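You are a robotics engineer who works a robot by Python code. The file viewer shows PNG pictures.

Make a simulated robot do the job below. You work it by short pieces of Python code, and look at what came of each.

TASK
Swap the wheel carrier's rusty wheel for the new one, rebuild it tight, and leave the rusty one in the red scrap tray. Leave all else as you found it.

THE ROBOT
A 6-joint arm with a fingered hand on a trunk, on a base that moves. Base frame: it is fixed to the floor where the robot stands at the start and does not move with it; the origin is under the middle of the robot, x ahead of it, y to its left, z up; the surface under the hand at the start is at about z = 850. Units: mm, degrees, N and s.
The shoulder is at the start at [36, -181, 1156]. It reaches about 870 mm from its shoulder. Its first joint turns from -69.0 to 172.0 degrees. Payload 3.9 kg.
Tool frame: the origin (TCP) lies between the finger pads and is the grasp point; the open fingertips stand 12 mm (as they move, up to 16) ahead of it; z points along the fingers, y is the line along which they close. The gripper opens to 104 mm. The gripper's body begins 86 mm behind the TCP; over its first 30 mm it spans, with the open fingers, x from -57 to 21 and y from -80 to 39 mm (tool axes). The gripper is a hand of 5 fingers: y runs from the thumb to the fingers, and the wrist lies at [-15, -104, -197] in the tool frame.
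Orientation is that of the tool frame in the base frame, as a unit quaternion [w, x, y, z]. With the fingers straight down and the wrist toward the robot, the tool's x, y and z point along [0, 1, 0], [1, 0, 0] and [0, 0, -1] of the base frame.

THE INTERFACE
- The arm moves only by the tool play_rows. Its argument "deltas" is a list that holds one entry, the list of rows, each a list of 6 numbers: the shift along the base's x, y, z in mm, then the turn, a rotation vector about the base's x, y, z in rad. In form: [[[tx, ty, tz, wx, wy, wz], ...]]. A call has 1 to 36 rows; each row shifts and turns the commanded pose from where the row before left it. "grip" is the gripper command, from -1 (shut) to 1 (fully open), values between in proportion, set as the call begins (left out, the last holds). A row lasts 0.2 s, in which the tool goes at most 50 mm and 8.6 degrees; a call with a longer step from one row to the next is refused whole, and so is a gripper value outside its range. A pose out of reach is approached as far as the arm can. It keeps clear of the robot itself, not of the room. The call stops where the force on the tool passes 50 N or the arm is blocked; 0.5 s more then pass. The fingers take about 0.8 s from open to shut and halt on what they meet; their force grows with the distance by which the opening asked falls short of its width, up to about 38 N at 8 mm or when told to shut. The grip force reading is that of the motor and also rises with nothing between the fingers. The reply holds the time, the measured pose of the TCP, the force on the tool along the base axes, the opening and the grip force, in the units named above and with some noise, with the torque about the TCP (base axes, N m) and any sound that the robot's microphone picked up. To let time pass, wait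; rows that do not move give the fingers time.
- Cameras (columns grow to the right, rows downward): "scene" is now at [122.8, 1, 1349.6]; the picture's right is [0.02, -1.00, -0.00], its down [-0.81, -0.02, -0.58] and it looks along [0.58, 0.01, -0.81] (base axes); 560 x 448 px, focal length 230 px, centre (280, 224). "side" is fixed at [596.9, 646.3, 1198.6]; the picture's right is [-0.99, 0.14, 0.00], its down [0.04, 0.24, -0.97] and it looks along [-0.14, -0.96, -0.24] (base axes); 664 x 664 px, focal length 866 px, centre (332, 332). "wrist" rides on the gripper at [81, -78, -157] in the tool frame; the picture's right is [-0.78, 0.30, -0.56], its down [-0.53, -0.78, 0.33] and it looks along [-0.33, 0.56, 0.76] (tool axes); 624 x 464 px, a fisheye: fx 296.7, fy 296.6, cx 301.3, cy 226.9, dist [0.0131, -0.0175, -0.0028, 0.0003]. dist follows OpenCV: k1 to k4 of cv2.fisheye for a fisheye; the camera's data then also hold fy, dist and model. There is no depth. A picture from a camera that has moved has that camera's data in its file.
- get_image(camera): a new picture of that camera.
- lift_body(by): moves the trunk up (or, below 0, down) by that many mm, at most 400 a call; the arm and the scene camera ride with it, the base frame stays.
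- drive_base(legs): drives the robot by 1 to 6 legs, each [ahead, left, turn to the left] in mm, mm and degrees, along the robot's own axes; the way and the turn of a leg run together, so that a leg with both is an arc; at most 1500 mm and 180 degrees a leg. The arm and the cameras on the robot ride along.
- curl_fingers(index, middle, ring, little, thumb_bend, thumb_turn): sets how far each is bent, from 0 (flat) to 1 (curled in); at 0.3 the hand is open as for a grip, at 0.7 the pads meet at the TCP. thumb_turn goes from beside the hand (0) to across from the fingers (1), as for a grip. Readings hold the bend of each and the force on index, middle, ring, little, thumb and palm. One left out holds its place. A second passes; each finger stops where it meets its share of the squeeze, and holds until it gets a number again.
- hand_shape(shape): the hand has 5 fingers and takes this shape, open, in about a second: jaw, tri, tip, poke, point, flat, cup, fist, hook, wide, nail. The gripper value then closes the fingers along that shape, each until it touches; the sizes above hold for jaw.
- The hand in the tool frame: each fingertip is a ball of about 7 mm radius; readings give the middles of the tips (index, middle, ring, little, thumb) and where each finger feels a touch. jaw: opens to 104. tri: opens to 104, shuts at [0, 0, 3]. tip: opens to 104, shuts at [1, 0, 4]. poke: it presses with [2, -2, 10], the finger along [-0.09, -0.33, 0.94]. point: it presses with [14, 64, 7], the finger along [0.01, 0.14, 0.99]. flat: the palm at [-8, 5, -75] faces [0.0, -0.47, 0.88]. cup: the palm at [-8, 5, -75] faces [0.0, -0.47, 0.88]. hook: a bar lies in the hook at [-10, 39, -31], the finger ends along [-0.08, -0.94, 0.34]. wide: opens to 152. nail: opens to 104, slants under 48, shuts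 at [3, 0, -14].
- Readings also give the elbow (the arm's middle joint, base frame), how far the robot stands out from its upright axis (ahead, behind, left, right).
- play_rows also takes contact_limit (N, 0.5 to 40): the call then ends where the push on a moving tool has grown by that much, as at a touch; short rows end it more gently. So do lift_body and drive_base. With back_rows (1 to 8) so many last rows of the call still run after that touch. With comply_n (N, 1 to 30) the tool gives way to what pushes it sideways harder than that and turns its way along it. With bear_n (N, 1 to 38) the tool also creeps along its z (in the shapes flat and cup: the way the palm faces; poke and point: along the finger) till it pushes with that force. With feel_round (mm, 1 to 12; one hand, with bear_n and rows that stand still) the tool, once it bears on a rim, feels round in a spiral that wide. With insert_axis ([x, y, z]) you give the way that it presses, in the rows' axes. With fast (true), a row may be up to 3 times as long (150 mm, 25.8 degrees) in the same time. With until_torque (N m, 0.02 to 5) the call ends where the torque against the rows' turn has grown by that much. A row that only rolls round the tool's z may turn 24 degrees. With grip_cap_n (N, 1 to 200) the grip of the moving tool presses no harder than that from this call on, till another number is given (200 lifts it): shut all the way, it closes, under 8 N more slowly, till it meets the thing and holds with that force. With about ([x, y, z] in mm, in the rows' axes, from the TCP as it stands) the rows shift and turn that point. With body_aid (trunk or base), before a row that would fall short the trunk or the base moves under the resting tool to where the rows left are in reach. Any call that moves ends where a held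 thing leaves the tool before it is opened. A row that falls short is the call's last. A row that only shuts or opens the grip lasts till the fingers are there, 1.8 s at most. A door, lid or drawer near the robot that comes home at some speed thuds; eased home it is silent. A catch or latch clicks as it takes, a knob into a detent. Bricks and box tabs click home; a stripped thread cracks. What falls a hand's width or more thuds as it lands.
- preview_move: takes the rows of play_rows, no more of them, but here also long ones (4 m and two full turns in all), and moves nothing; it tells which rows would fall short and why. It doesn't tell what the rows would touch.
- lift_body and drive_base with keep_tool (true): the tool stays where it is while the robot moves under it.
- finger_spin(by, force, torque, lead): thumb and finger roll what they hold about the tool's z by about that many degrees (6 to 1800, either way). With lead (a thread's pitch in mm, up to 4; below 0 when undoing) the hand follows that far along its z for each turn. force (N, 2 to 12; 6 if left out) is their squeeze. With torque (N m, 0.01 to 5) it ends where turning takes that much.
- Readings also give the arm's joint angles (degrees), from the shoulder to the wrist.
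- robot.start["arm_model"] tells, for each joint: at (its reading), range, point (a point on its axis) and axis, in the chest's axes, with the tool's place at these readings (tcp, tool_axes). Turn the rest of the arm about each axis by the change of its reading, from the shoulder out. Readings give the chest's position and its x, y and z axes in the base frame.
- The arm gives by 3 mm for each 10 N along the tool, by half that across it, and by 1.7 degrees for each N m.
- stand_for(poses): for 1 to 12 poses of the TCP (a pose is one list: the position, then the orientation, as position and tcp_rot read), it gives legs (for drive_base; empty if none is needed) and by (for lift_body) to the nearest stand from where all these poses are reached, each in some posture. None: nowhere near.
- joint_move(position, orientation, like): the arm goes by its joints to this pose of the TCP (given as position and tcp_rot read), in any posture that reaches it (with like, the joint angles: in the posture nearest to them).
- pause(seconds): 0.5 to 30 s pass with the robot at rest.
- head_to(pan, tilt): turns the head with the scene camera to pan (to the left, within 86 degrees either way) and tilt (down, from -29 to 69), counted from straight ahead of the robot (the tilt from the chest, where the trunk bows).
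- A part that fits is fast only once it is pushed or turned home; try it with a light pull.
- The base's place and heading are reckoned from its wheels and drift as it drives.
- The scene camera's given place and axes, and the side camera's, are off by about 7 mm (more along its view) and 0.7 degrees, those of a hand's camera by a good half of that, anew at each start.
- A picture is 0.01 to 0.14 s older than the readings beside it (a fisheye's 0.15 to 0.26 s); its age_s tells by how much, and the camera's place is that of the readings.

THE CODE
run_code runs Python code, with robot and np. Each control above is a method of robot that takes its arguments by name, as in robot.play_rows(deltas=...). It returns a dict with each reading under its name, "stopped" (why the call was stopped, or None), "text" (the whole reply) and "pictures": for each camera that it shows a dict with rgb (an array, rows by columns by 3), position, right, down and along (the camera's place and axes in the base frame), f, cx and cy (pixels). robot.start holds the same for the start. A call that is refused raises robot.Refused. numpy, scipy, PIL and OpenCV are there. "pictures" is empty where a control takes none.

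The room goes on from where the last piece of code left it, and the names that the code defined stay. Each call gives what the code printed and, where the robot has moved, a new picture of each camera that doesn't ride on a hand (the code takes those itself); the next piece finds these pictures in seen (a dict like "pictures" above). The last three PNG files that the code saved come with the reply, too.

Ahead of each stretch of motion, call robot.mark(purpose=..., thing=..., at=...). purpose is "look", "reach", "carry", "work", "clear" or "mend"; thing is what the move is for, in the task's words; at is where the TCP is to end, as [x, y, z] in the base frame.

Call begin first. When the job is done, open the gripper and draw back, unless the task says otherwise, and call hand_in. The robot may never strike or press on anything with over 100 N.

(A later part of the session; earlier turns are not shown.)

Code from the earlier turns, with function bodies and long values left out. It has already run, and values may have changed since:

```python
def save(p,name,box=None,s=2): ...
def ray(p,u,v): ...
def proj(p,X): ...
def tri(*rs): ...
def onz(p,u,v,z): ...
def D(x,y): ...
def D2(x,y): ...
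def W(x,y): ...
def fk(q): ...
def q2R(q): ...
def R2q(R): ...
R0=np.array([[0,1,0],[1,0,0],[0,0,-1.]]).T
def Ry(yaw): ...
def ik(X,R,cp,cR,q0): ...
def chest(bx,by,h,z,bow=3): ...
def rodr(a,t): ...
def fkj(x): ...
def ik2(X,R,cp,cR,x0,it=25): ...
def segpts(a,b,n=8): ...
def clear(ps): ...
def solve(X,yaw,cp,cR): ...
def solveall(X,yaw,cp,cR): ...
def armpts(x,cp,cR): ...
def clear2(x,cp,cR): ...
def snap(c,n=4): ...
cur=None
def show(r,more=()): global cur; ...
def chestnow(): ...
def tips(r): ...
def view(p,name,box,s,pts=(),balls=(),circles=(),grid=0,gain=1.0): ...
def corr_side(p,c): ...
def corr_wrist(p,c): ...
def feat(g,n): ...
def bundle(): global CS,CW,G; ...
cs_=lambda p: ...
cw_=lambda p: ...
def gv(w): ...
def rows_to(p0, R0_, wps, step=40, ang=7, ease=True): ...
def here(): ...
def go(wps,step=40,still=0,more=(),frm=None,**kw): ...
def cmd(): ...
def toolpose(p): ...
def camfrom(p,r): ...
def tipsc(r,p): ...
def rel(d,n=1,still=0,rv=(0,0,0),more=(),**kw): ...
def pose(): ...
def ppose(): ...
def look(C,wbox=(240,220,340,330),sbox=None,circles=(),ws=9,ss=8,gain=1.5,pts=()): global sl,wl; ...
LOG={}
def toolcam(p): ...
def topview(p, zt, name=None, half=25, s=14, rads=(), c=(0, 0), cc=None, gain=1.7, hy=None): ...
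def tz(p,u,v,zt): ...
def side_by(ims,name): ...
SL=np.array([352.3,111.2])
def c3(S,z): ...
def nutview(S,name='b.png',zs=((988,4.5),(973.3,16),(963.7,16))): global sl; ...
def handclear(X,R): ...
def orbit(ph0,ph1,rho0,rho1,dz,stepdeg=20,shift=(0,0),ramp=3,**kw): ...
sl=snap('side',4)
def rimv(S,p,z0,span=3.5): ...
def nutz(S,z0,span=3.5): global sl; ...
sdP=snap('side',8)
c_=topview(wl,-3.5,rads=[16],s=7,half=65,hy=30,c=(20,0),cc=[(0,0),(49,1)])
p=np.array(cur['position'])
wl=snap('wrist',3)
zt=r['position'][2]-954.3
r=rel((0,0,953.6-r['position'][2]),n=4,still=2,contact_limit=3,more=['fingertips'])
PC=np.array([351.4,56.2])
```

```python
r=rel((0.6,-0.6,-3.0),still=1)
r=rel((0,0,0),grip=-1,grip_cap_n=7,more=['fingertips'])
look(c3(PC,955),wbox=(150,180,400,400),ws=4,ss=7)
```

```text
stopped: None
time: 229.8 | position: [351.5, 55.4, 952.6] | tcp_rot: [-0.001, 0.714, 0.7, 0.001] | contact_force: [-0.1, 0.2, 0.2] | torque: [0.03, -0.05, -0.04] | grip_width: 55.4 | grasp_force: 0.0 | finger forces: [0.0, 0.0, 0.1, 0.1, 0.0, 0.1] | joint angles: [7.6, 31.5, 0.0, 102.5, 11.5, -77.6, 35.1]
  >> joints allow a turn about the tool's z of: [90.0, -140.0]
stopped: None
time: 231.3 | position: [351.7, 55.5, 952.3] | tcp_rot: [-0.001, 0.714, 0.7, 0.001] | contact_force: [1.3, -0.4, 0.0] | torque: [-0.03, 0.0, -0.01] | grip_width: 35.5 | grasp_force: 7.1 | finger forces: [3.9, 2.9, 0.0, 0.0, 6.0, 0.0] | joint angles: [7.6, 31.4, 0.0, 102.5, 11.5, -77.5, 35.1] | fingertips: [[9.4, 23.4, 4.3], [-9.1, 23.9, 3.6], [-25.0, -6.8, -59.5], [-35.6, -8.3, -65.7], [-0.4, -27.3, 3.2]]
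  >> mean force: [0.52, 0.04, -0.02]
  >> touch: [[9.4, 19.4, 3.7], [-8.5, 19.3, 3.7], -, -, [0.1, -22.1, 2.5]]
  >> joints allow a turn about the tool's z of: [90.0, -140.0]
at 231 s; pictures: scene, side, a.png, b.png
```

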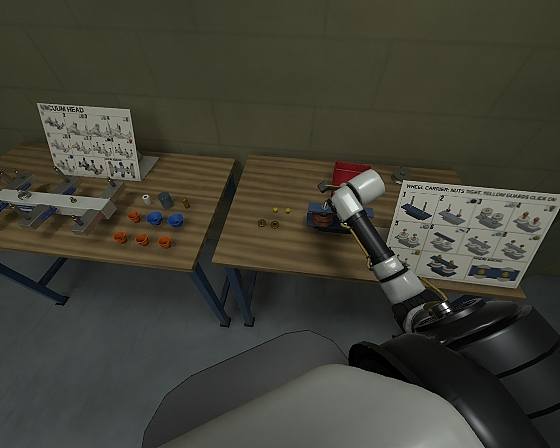

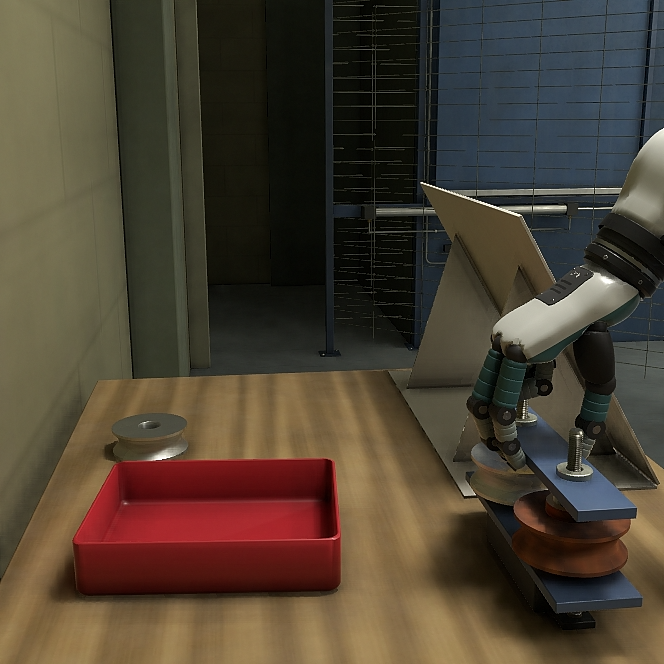

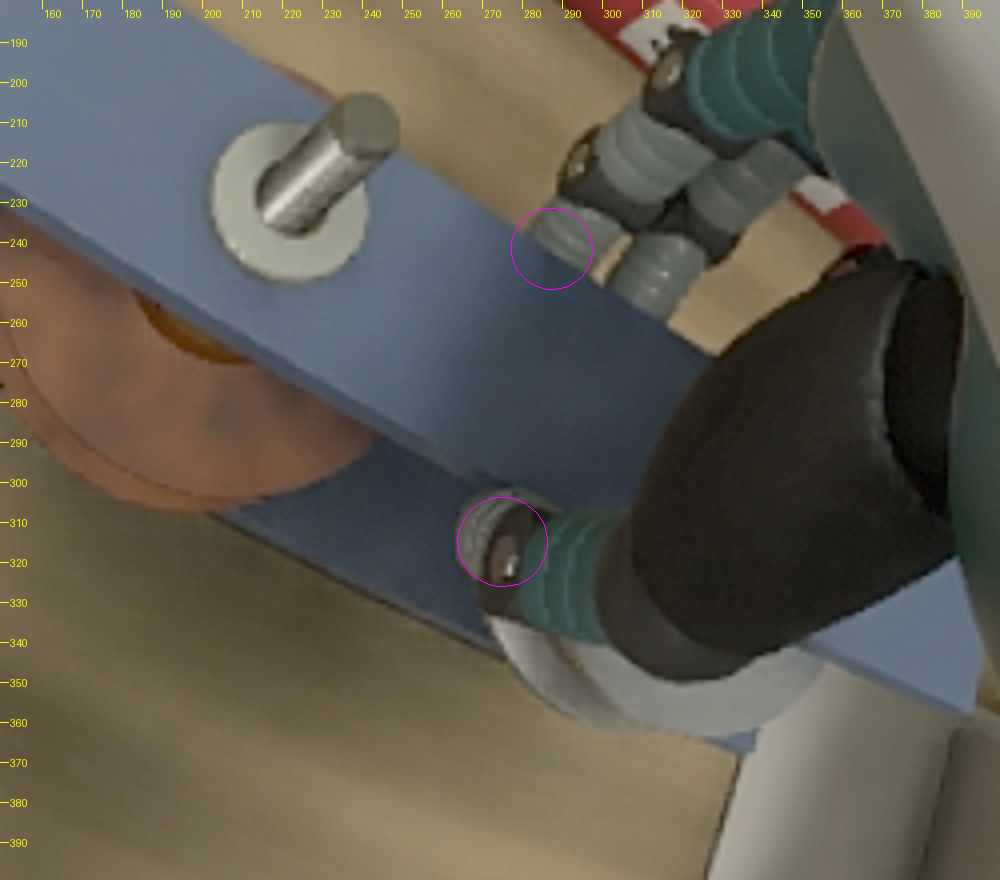

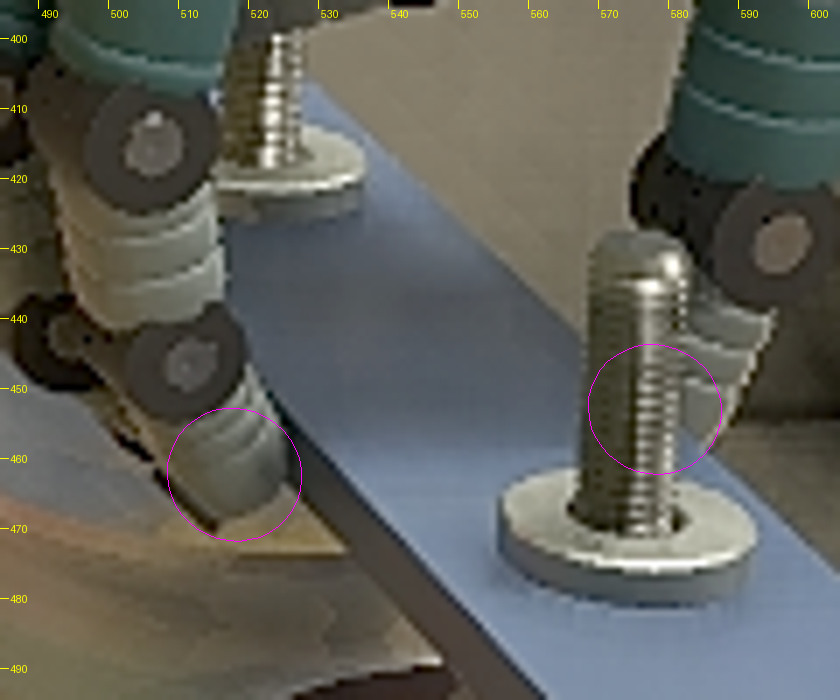

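```python
robot.mark(purpose='carry',thing='top plate with its two washers',at=[336,307,873])
wP0=wl;pP0=np.array(cur['position'])
r=robot.play_rows(deltas=[[[0.]*6,[0.6,0,1.5,0,0,0],[0,0,2.5,0,0,0],[0,0,3,0,0,0],[0,0,3,0,0,0]]+[[0.]*6]*3],grip=-1,grip_cap_n=14);show(r,['fingertips'])
def plateview(name='b.png',box=(465,340,660,540),s=5):
    global sl
    sl=snap('side',4);view(cs_(sl),name,box,s,grid=10,gain=1.5)
plateview()
wl=snap('wrist',3);side_by([topview(w_,-2,s=5,half=125,hy=35,rads=[12.5],cc=[(54.6,0),(-54.6,0)]).rotate(90,expand=True) for w_ in (wP0,wl)],'a.png')
```

```text
stopped: None
time: 233.1 | position: [351.4, 56.5, 961.1] | tcp_rot: [-0.001, 0.714, 0.7, 0.001] | contact_force: [-0.3, -0.3, -5.8] | torque: [0.01, 0.0, 0.0] | grip_width: 33.3 | grasp_force: 13.8 | finger forces: [7.3, 5.9, 0.0, 0.0, 13.2, 0.0] | joint angles: [8.0, 32.1, 0.0, 103.7, 12.1, -79.1, 35.4] | fingertips: [[8.6, 23.5, 3.9], [-9.1, 23.9, 3.6], [-25.5, -5.1, -64.8], [-37.1, -5.8, -70.8], [0.1, -26.2, 3.2]]
  >> mean force: [-0.3, -0.28, -5.37]
  >> touch: [[8.7, 19.6, 3.6], [-9.1, 19.0, 3.5], -, -, [0.7, -20.8, 3.5]]
  >> joints allow a turn about the tool's z of: [90.0, -120.0]
at 233 s; pictures: scene, side, b.png, a.png
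```

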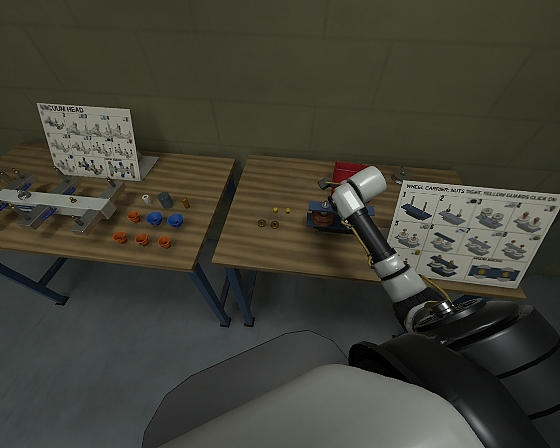

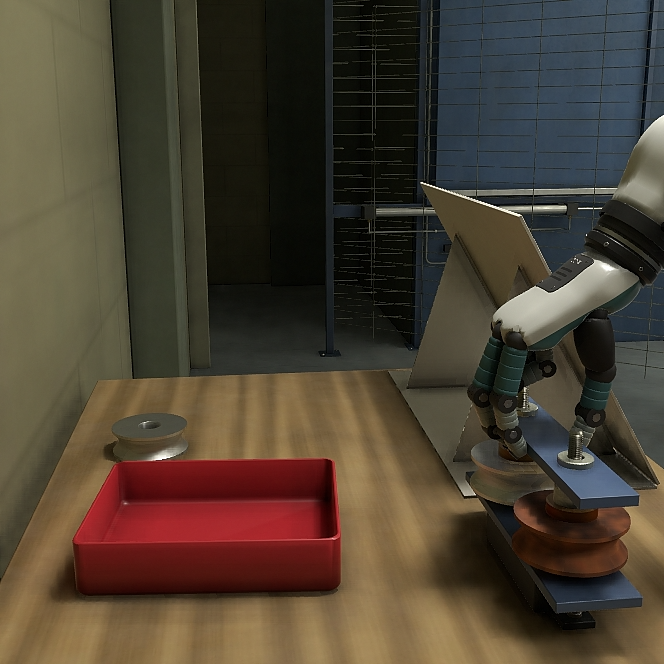

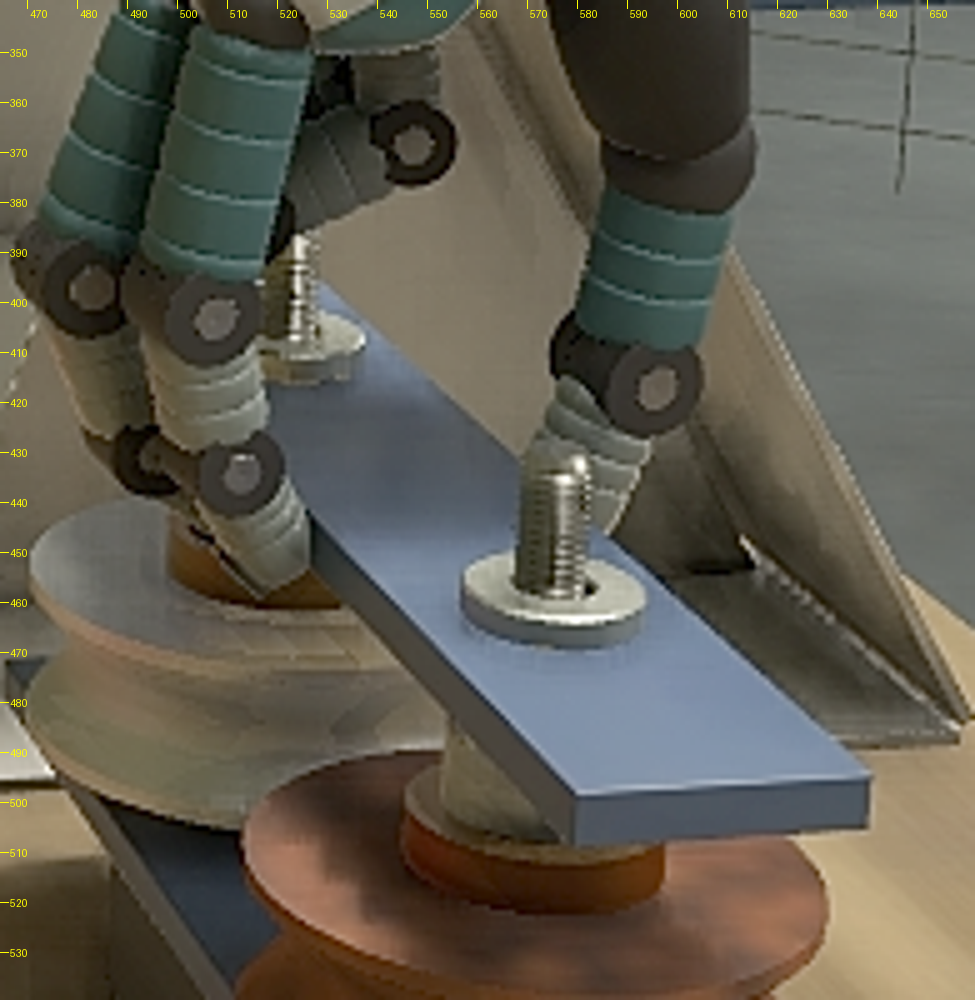

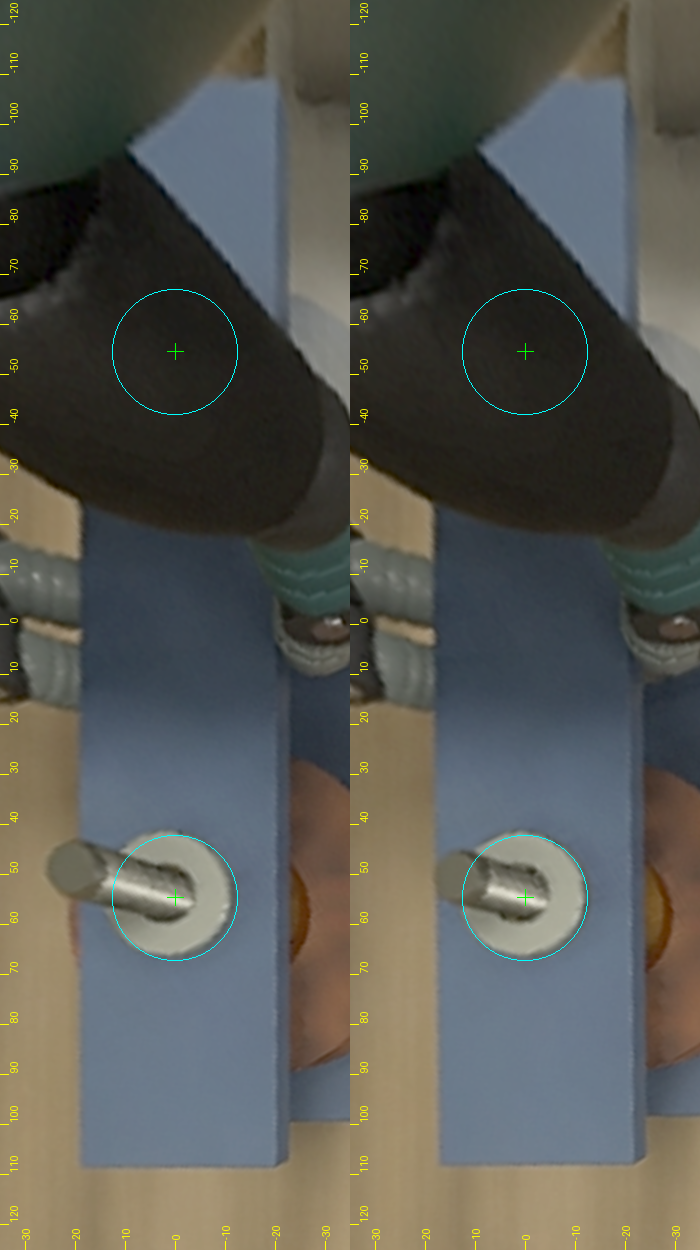

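```python
r=robot.play_rows(deltas=[[[0.7,0,3,0,0,0]]+[[0,0,4,0,0,0]]*8+[[0,0,2,0,0,0]]+[[0.]*6]*2],contact_limit=6);show(r,['fingertips'])
plateview(box=(465,310,660,510));wl=snap('wrist',4);REFP=dict(s=sl,w=wl,pos=np.array(r['position']),q=r['joint angles'])
topview(wl,-6,'a.png',s=9,half=65,hy=35,c=(55,0),rads=[12.5,5.8],cc=[(54.6,0)])
```

```text
stopped: None
time: 236.4 | position: [352.0, 56.5, 1000.4] | tcp_rot: [-0.001, 0.714, 0.7, 0.001] | contact_force: [-0.5, 0.6, -5.1] | torque: [0.0, 0.0, 0.01] | grip_width: 33.0 | grasp_force: 14.1 | finger forces: [7.3, 5.9, 0.0, 0.0, 13.3, 0.0] | joint angles: [10.1, 35.0, 0.0, 107.7, 15.1, -84.8, 36.4] | fingertips: [[8.6, 23.5, 3.9], [-8.8, 22.8, 4.1], [-25.5, -5.1, -64.8], [-37.1, -5.8, -70.8], [0.1, -26.8, 3.1]]
  >> mean force: [-0.14, -0.01, -5.72]
  >> touch: [[8.6, 19.1, 4.3], [-8.7, 17.4, 4.1], -, -, [-0.4, -20.8, 2.8]]
  >> joints allow a turn about the tool's z of: [80.0, -120.0]
at 236 s; pictures: scene, side, b.png, a.png
```

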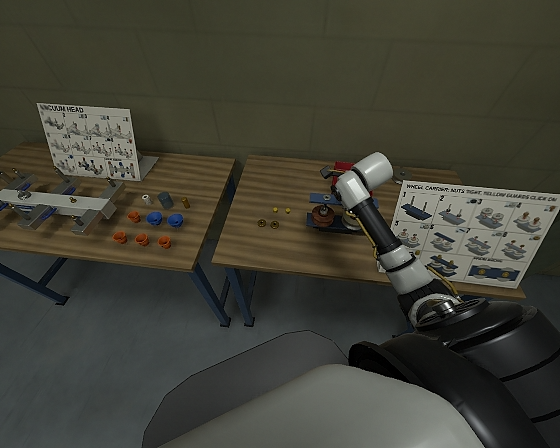

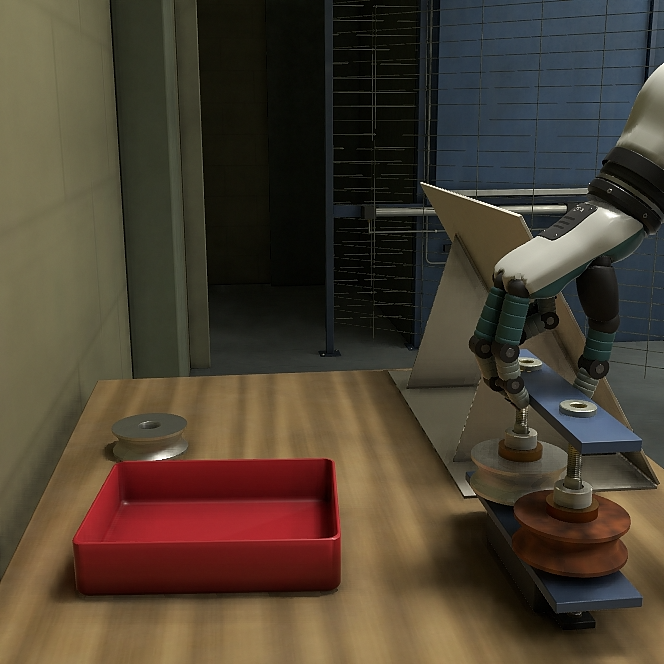

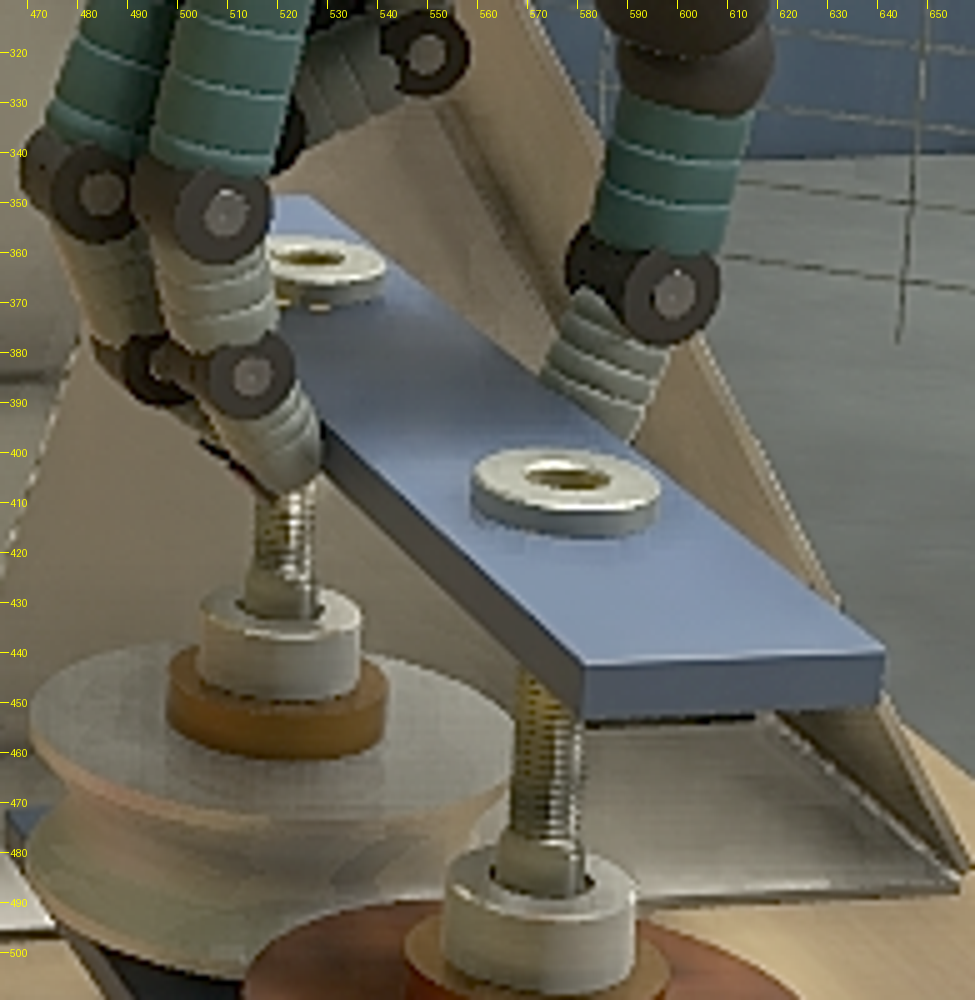

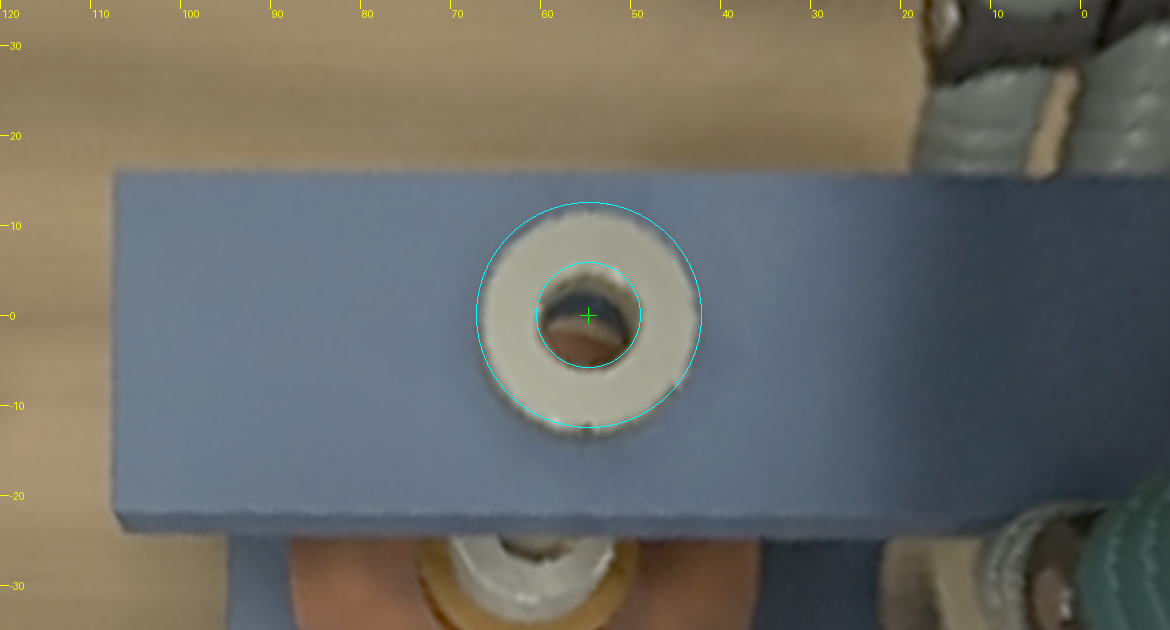

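```python
Rp=Ry(-1)
r=go([((352,60,1006),Rp,7),((351,75,1008),Rp,15),((349,100,1008),Rp,25),((343,250,1008),Rp,30),((339,292,995),Rp,24),((336,308,960),Rp,20),((336,308.3,900),Rp,20),((336,308.3,886),Rp,14),((336,308.3,880),Rp,6)],still=2)
wl=snap('wrist',3);topview(wl,-6,'a.png',s=5,half=125,hy=45,rads=[12.5],cc=[(54.6,0)])
```

```text
stopped: None
time: 241.1 | position: [335.5, 308.0, 879.4] | tcp_rot: [-0.001, 0.714, 0.7, 0.001] | contact_force: [-0.6, 0.3, -5.8] | torque: [0.03, 0.03, -0.02] | grip_width: 33.0 | grasp_force: 13.4 | finger forces: [7.1, 6.5, 0.0, 0.0, 13.4, 0.0] | joint angles: [24.6, -9.5, 0.0, 71.9, -29.4, -65.5, 35.8]
  >> mean force: [-0.49, -0.3, -5.67]
  >> touch: [[9.2, 17.3, 4.6], [-9.4, 18.4, 3.9], -, -, [0.3, -21.9, 2.8]]
  >> joints allow a turn about the tool's z of: [70.0, -110.0]
at 241 s; pictures: scene, side, a.png
```

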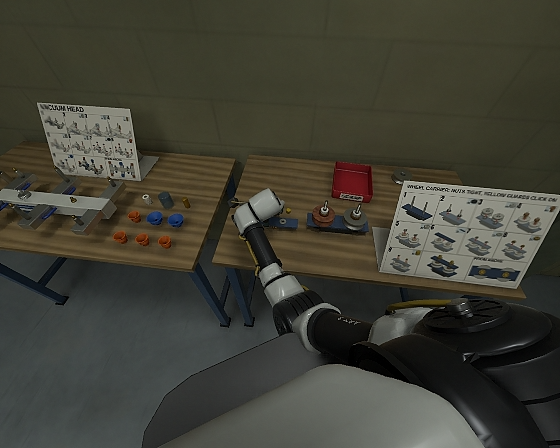

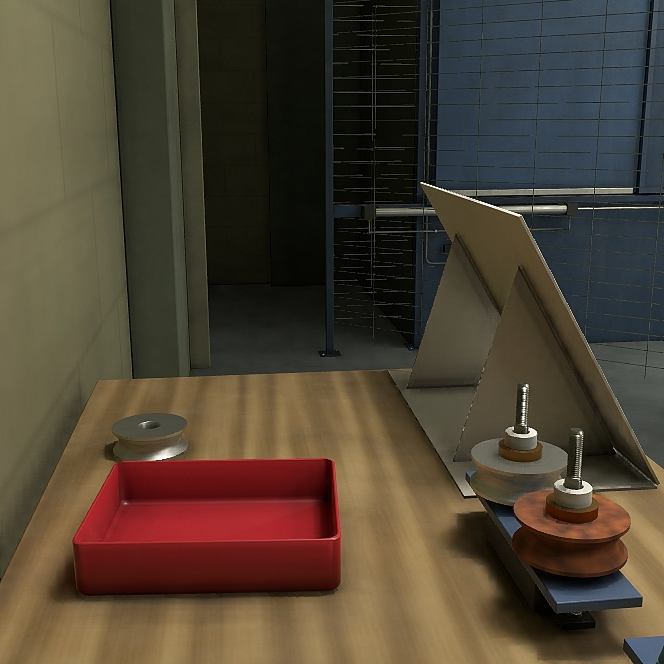

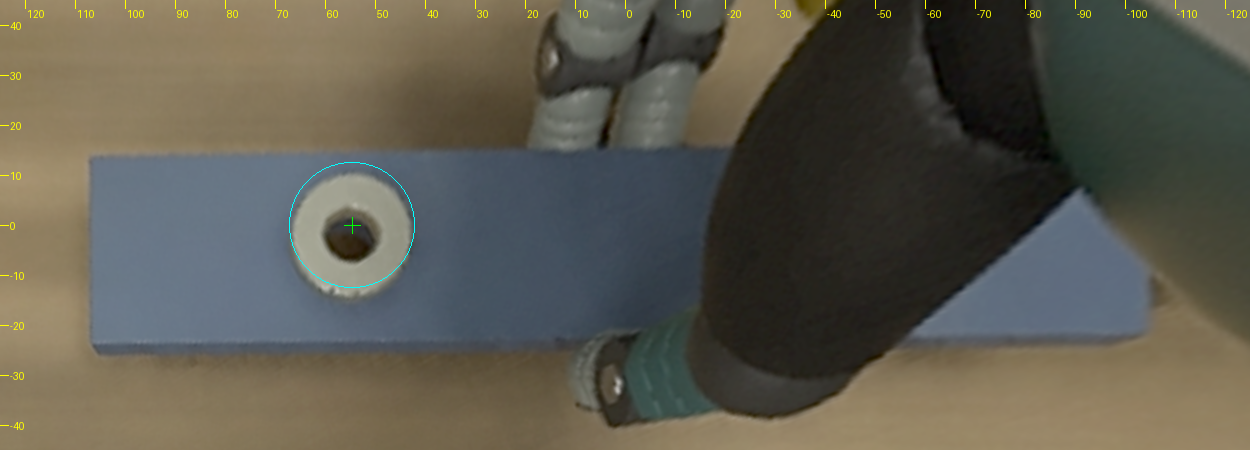

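```python
r=rel((0.5,0,-12),n=8,contact_limit=5.0,more=['fingertips'])
r=show(robot.pause(seconds=0.5))
wl=snap('wrist',3);topview(wl,-6,'a.png',s=5,half=125,hy=45,rads=[12.5],cc=[(54.6,0)])
sdB=snap('side',8)
view(cs_(sdB),'b.png',(500,415,650,600),6,grid=10,gain=1.5,circles=[(c3(SL,z),rr) for z,rr in [(947.5,12.5),(937.5,12.5),(937.5,17.5),(930.5,17.5),(930,38),(902,38)]])
```

```text
stopped: stopped in row 8: the force on the tool changed by as much as was asked; the commanded pose now lies on the row's line, as far along as the tool got
time: 243.4 | position: [338.0, 308.6, 871.0] | tcp_rot: [-0.001, 0.714, 0.7, 0.001] | contact_force: [0.0, -1.3, -2.1] | torque: [0.0, 0.04, 0.01] | grip_width: 33.5 | grasp_force: 13.5 | finger forces: [7.6, 6.7, 0.0, 0.0, 14.4, 0.0] | joint angles: [24.9, -9.2, 0.0, 69.8, -29.4, -64.0, 36.6] | fingertips: [[8.6, 23.5, 3.9], [-8.8, 22.8, 4.1], [-25.5, -5.1, -64.8], [-37.1, -5.8, -70.8], [0.1, -26.8, 3.1]]
  >> touch: [[8.2, 17.5, 3.4], [-9.3, 18.0, 4.1], -, -, [0.4, -22.0, 3.6]]
  >> joints allow a turn about the tool's z of: [70.0, -110.0]
  >> stopped in row 8: the force on the tool changed by as much as was asked; the commanded pose now lies on the row's line, as far along as the tool got
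stopped: None
time: 243.9 | position: [337.9, 308.6, 871.0] | tcp_rot: [-0.001, 0.714, 0.7, 0.001] | contact_force: [0.6, -0.7, -3.4] | torque: [0.0, 0.03, 0.0] | grip_width: 33.5 | grasp_force: 14.1 | finger forces: [7.7, 6.7, 0.0, 0.0, 14.3, 0.0] | joint angles: [24.9, -9.2, 0.0, 69.9, -29.5, -64.0, 36.6]
  >> mean force: [-0.02, -0.9, -3.01]
  >> touch: [[9.3, 18.0, 4.1], [-9.1, 17.7, 3.7], -, -, [-0.1, -22.2, 3.0]]
at 244 s; pictures: scene, side, a.png, b.png
```

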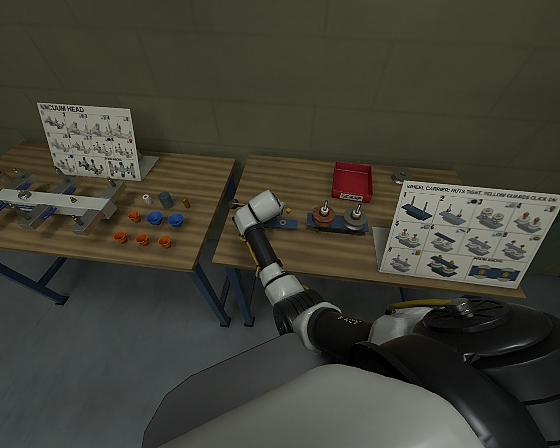

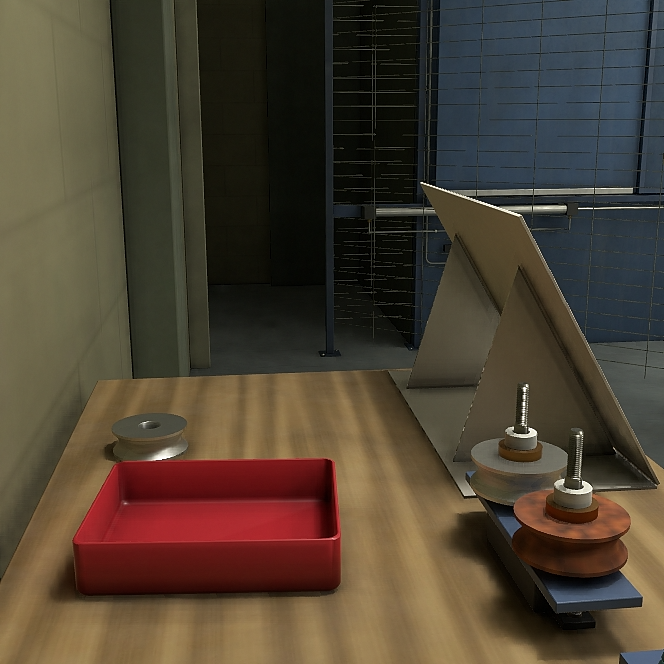

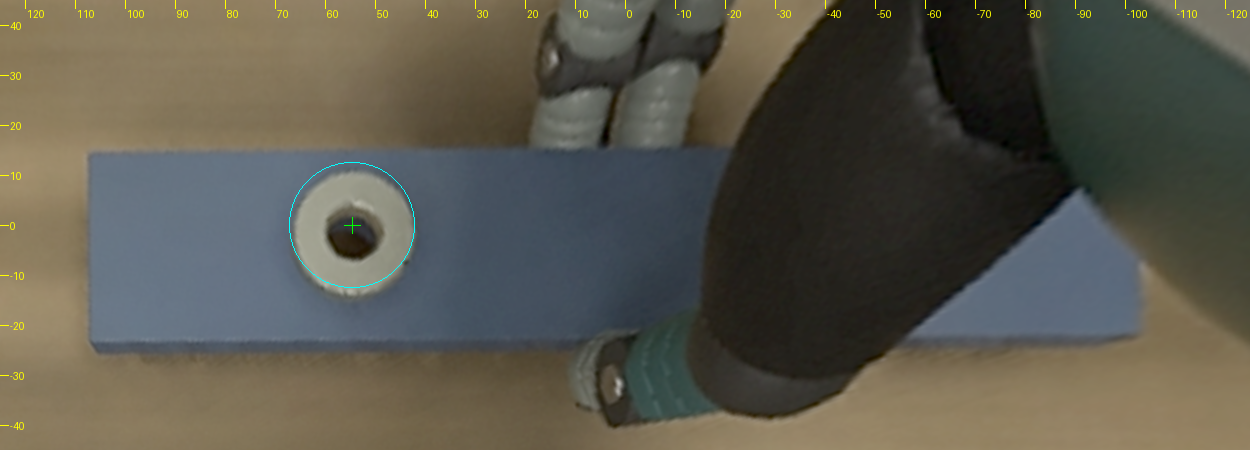

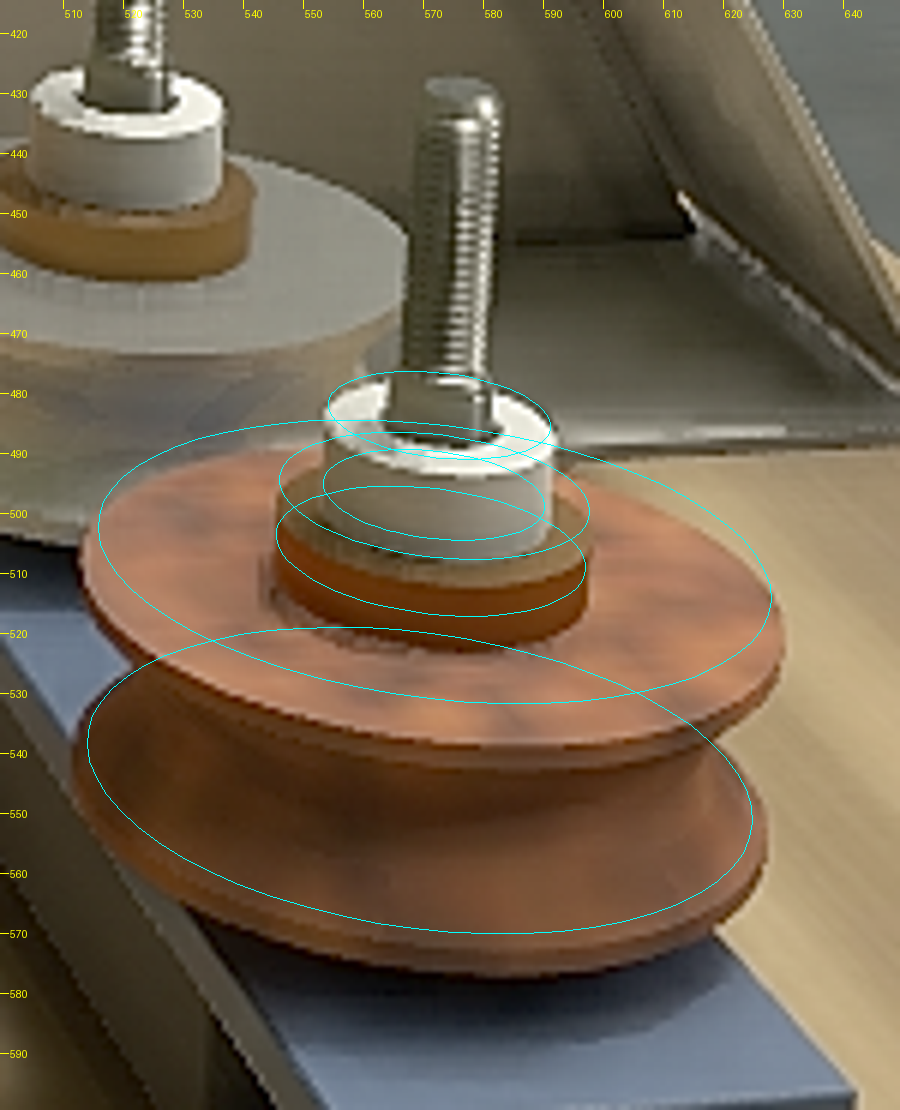

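```python
r=rel((0,0,-0.8))
robot.mark(purpose='clear',thing='top plate',at=[338,308,900])
r=rel((0,0,0),still=2,grip=gv(58))
wl=snap('wrist',3);LOG['plate']=dict(pos=np.array(r['position']),w=wl)
topview(wl,-6,'c.png',s=5,half=125,hy=45,rads=[12.5],cc=[(54.6,0)])
robot.mark(purpose='reach',thing='bush in the rusty wheel',at=[352.3,111.2,937])
p=np.array(cur['position'])
r=go([(p+[0,0,28],Rp,14),((340,292,950),R0,30),((346,220,1005),R0,38),((351,128,1012),R0,34),((352.3,111.2,1000),R0,16),((352.3,111.2,968),R0,16)],still=3,grip=gv(54))
wl=snap('wrist',3);zt=r['position'][2]
side_by([topview(wl,zt-946.3,rads=[12.5],s=12,half=28),topview(wl,zt-934.3,rads=[17.7],s=12,half=28)],'a.png')
plateview(box=(480,330,660,560),s=4.5)
```

```text
stopped: None
time: 244.2 | position: [337.8, 308.5, 870.9] | tcp_rot: [-0.002, 0.714, 0.7, 0.001] | contact_force: [0.7, 0.2, -1.3] | torque: [0.02, 0.01, -0.02] | grip_width: 33.5 | grasp_force: 14.0 | finger forces: [8.0, 6.8, 0.1, 0.0, 13.9, 0.1] | joint angles: [24.8, -9.2, 0.0, 70.0, -29.5, -63.9, 36.6]
  >> touch: [[9.4, 18.3, 4.4], [-9.4, 19.6, 3.7], -, -, [0.2, -21.4, 3.2]]
  >> joints allow a turn about the tool's z of: [70.0, -110.0]
stopped: None
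time: 245.9 | position: [337.2, 308.7, 869.0] | tcp_rot: [-0.001, 0.714, 0.7, 0.001] | contact_force: [0.7, 0.2, 0.0] | torque: [0.01, 0.02, 0.0] | grip_width: 58.9 | grasp_force: 0.0 | finger forces: [0.0, 0.0, 0.1, 0.0, 0.1, 0.1] | joint angles: [24.7, -9.2, 0.0, 69.9, -29.6, -63.8, 36.7]
  >> mean force: [0.18, -0.01, -0.2]
  >> joints allow a turn about the tool's z of: [70.0, -110.0]
stopped: None
time: 249.4 | position: [351.8, 110.6, 971.2] | tcp_rot: [0.002, 0.705, 0.709, 0.0] | contact_force: [0.2, 0.1, 0.4] | torque: [-0.01, 0.0, 0.04] | grip_width: 53.6 | grasp_force: 0.1 | finger forces: [0.0, 0.1, 0.1, 0.1, 0.0, 0.0] | joint angles: [14.6, 21.0, 0.0, 101.8, 3.2, -83.3, 29.3]
  >> mean force: [0.19, -0.01, -0.04]
  >> joints allow a turn about the tool's z of: [90.0, -120.0]
at 249 s; pictures: scene, side, c.png, a.png, b.png
```

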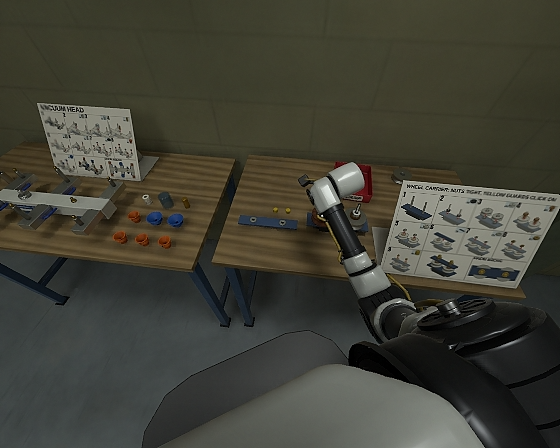

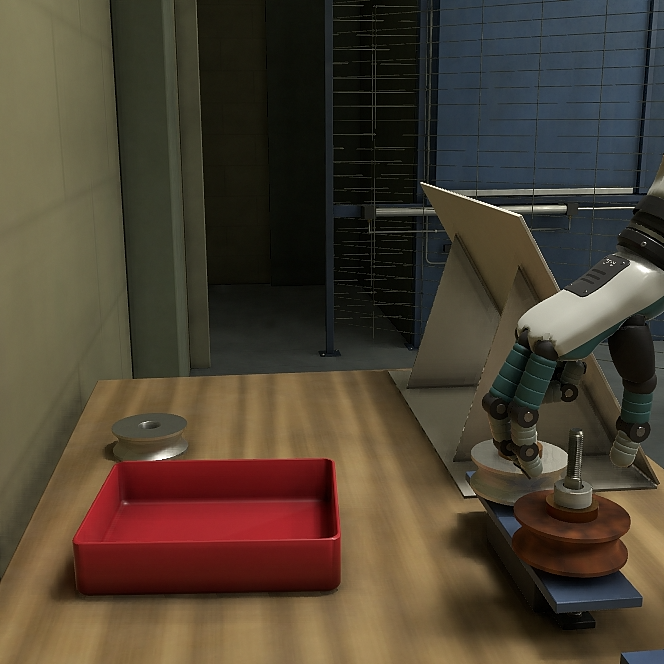

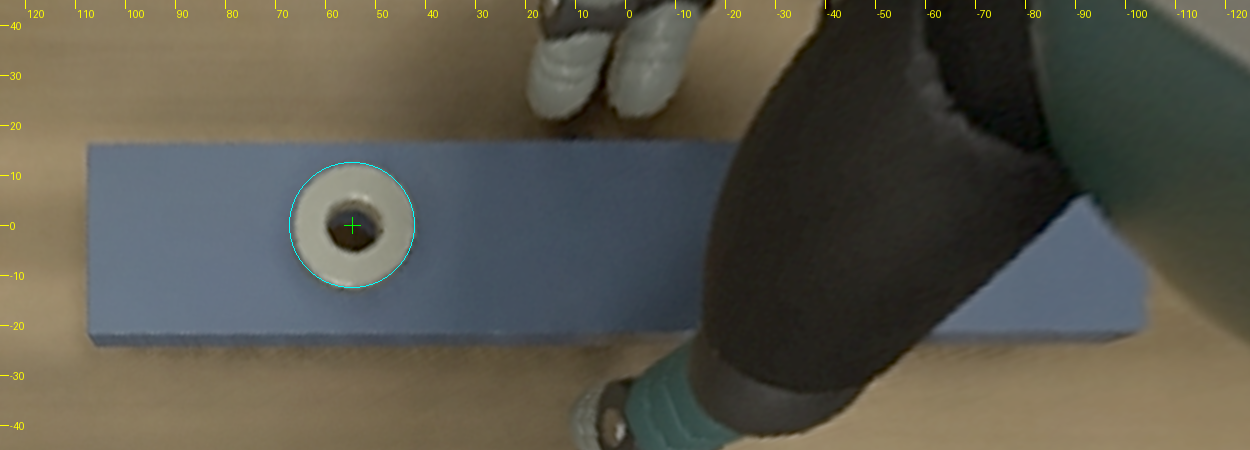

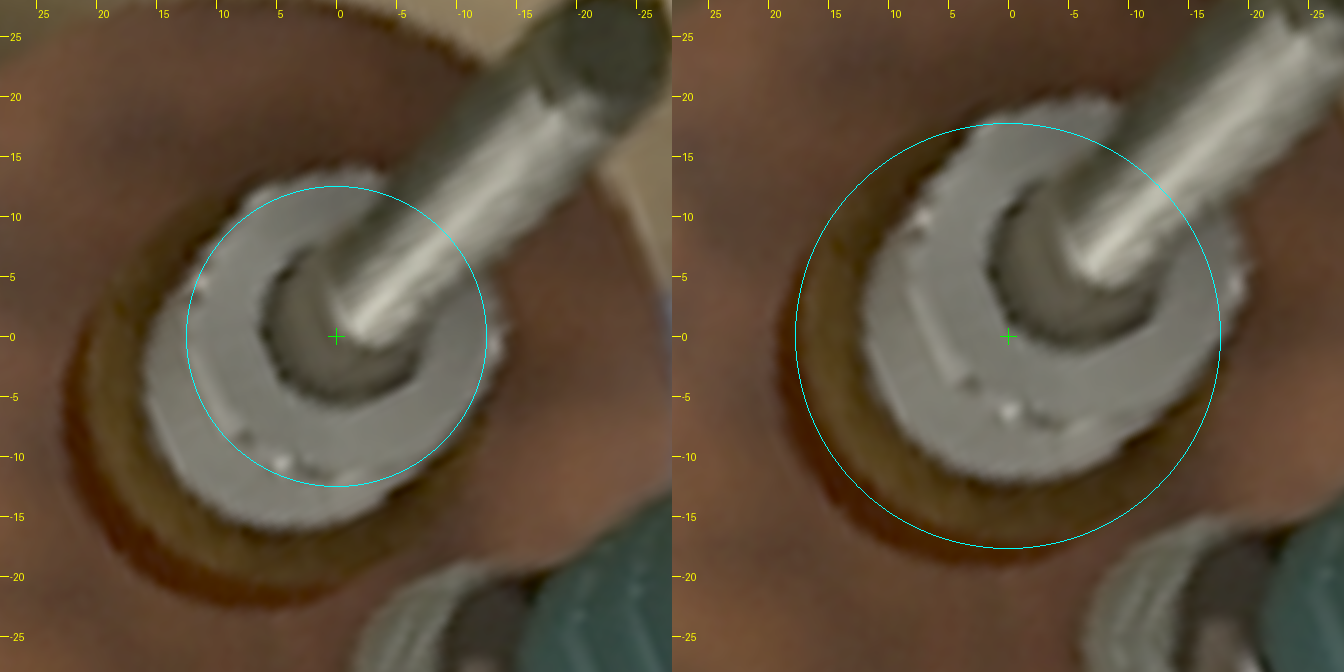

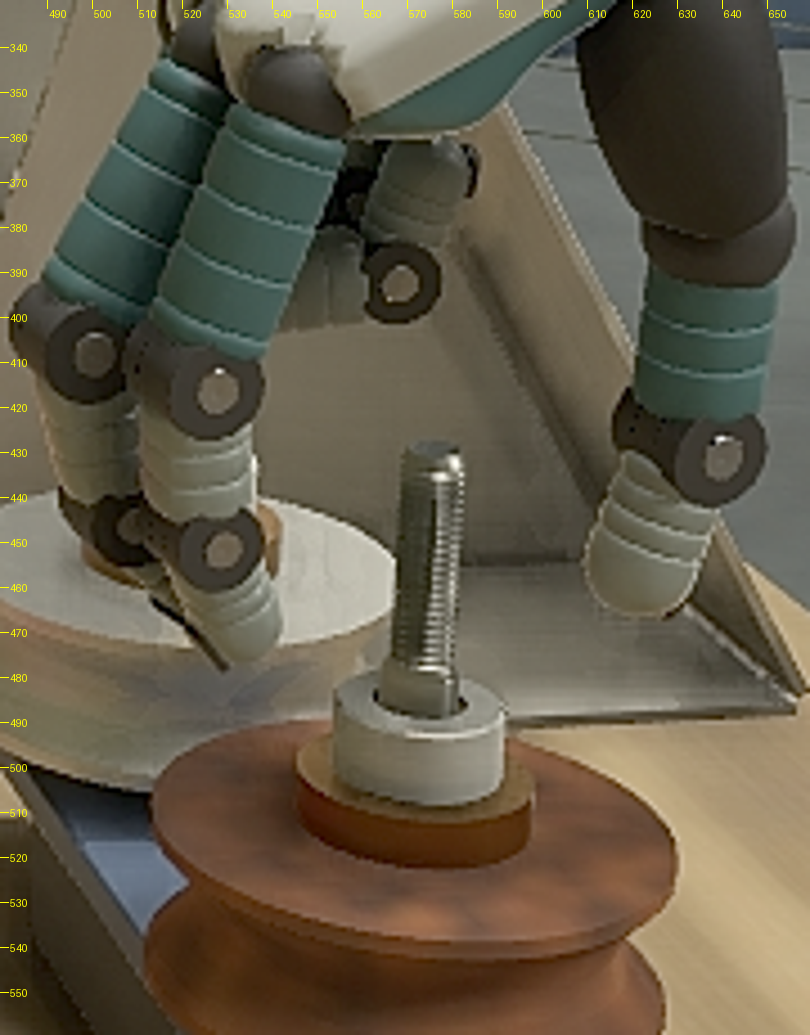

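```python
r=robot.play_rows(deltas=[[[0.5,-0.3,-12,0,0,0],[0,0,-10,0,0,0],[0,0,-5,0,0,0]]],grip=gv(48));show(r)
r=rel((0,0,-12),n=8,contact_limit=2.0,more=['fingertips'])
plateview(box=(500,400,650,560),s=6)
```

```text
stopped: None
time: 250.5 | position: [352.9, 112.5, 942.3] | tcp_rot: [0.002, 0.705, 0.709, 0.0] | contact_force: [0.5, -0.1, 0.9] | torque: [-0.01, 0.04, 0.03] | grip_width: 47.7 | grasp_force: 0.1 | finger forces: [0.0, 0.0, 0.0, 0.0, 0.1, 0.0] | joint angles: [13.0, 20.0, 0.0, 98.6, 2.0, -78.6, 29.4]
  >> joints allow a turn about the tool's z of: [100.0, -130.0]
stopped: stopped in row 5: the force on the tool changed by as much as was asked; the commanded pose now lies on the row's line, as far along as the tool got
time: 252.1 | position: [352.9, 111.7, 937.2] | tcp_rot: [0.002, 0.705, 0.709, 0.0] | contact_force: [0.4, -0.1, -0.6] | torque: [0.0, -0.03, -0.03] | grip_width: 48.0 | grasp_force: 0.0 | finger forces: [0.0, 0.1, 0.1, 0.0, 0.1, 0.1] | joint angles: [12.9, 19.7, 0.0, 98.1, 1.8, -78.1, 29.4] | fingertips: [[8.7, 32.0, 3.3], [-8.3, 30.7, 4.4], [-25.3, -7.2, -55.2], [-35.8, -8.2, -61.4], [-0.7, -32.0, 3.1]]
  >> joints allow a turn about the tool's z of: [110.0, -130.0]
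  >> stopped in row 5: the force on the tool changed by as much as was asked; the commanded pose now lies on the row's line, as far along as the tool got
at 252 s; pictures: scene, side, b.png
```

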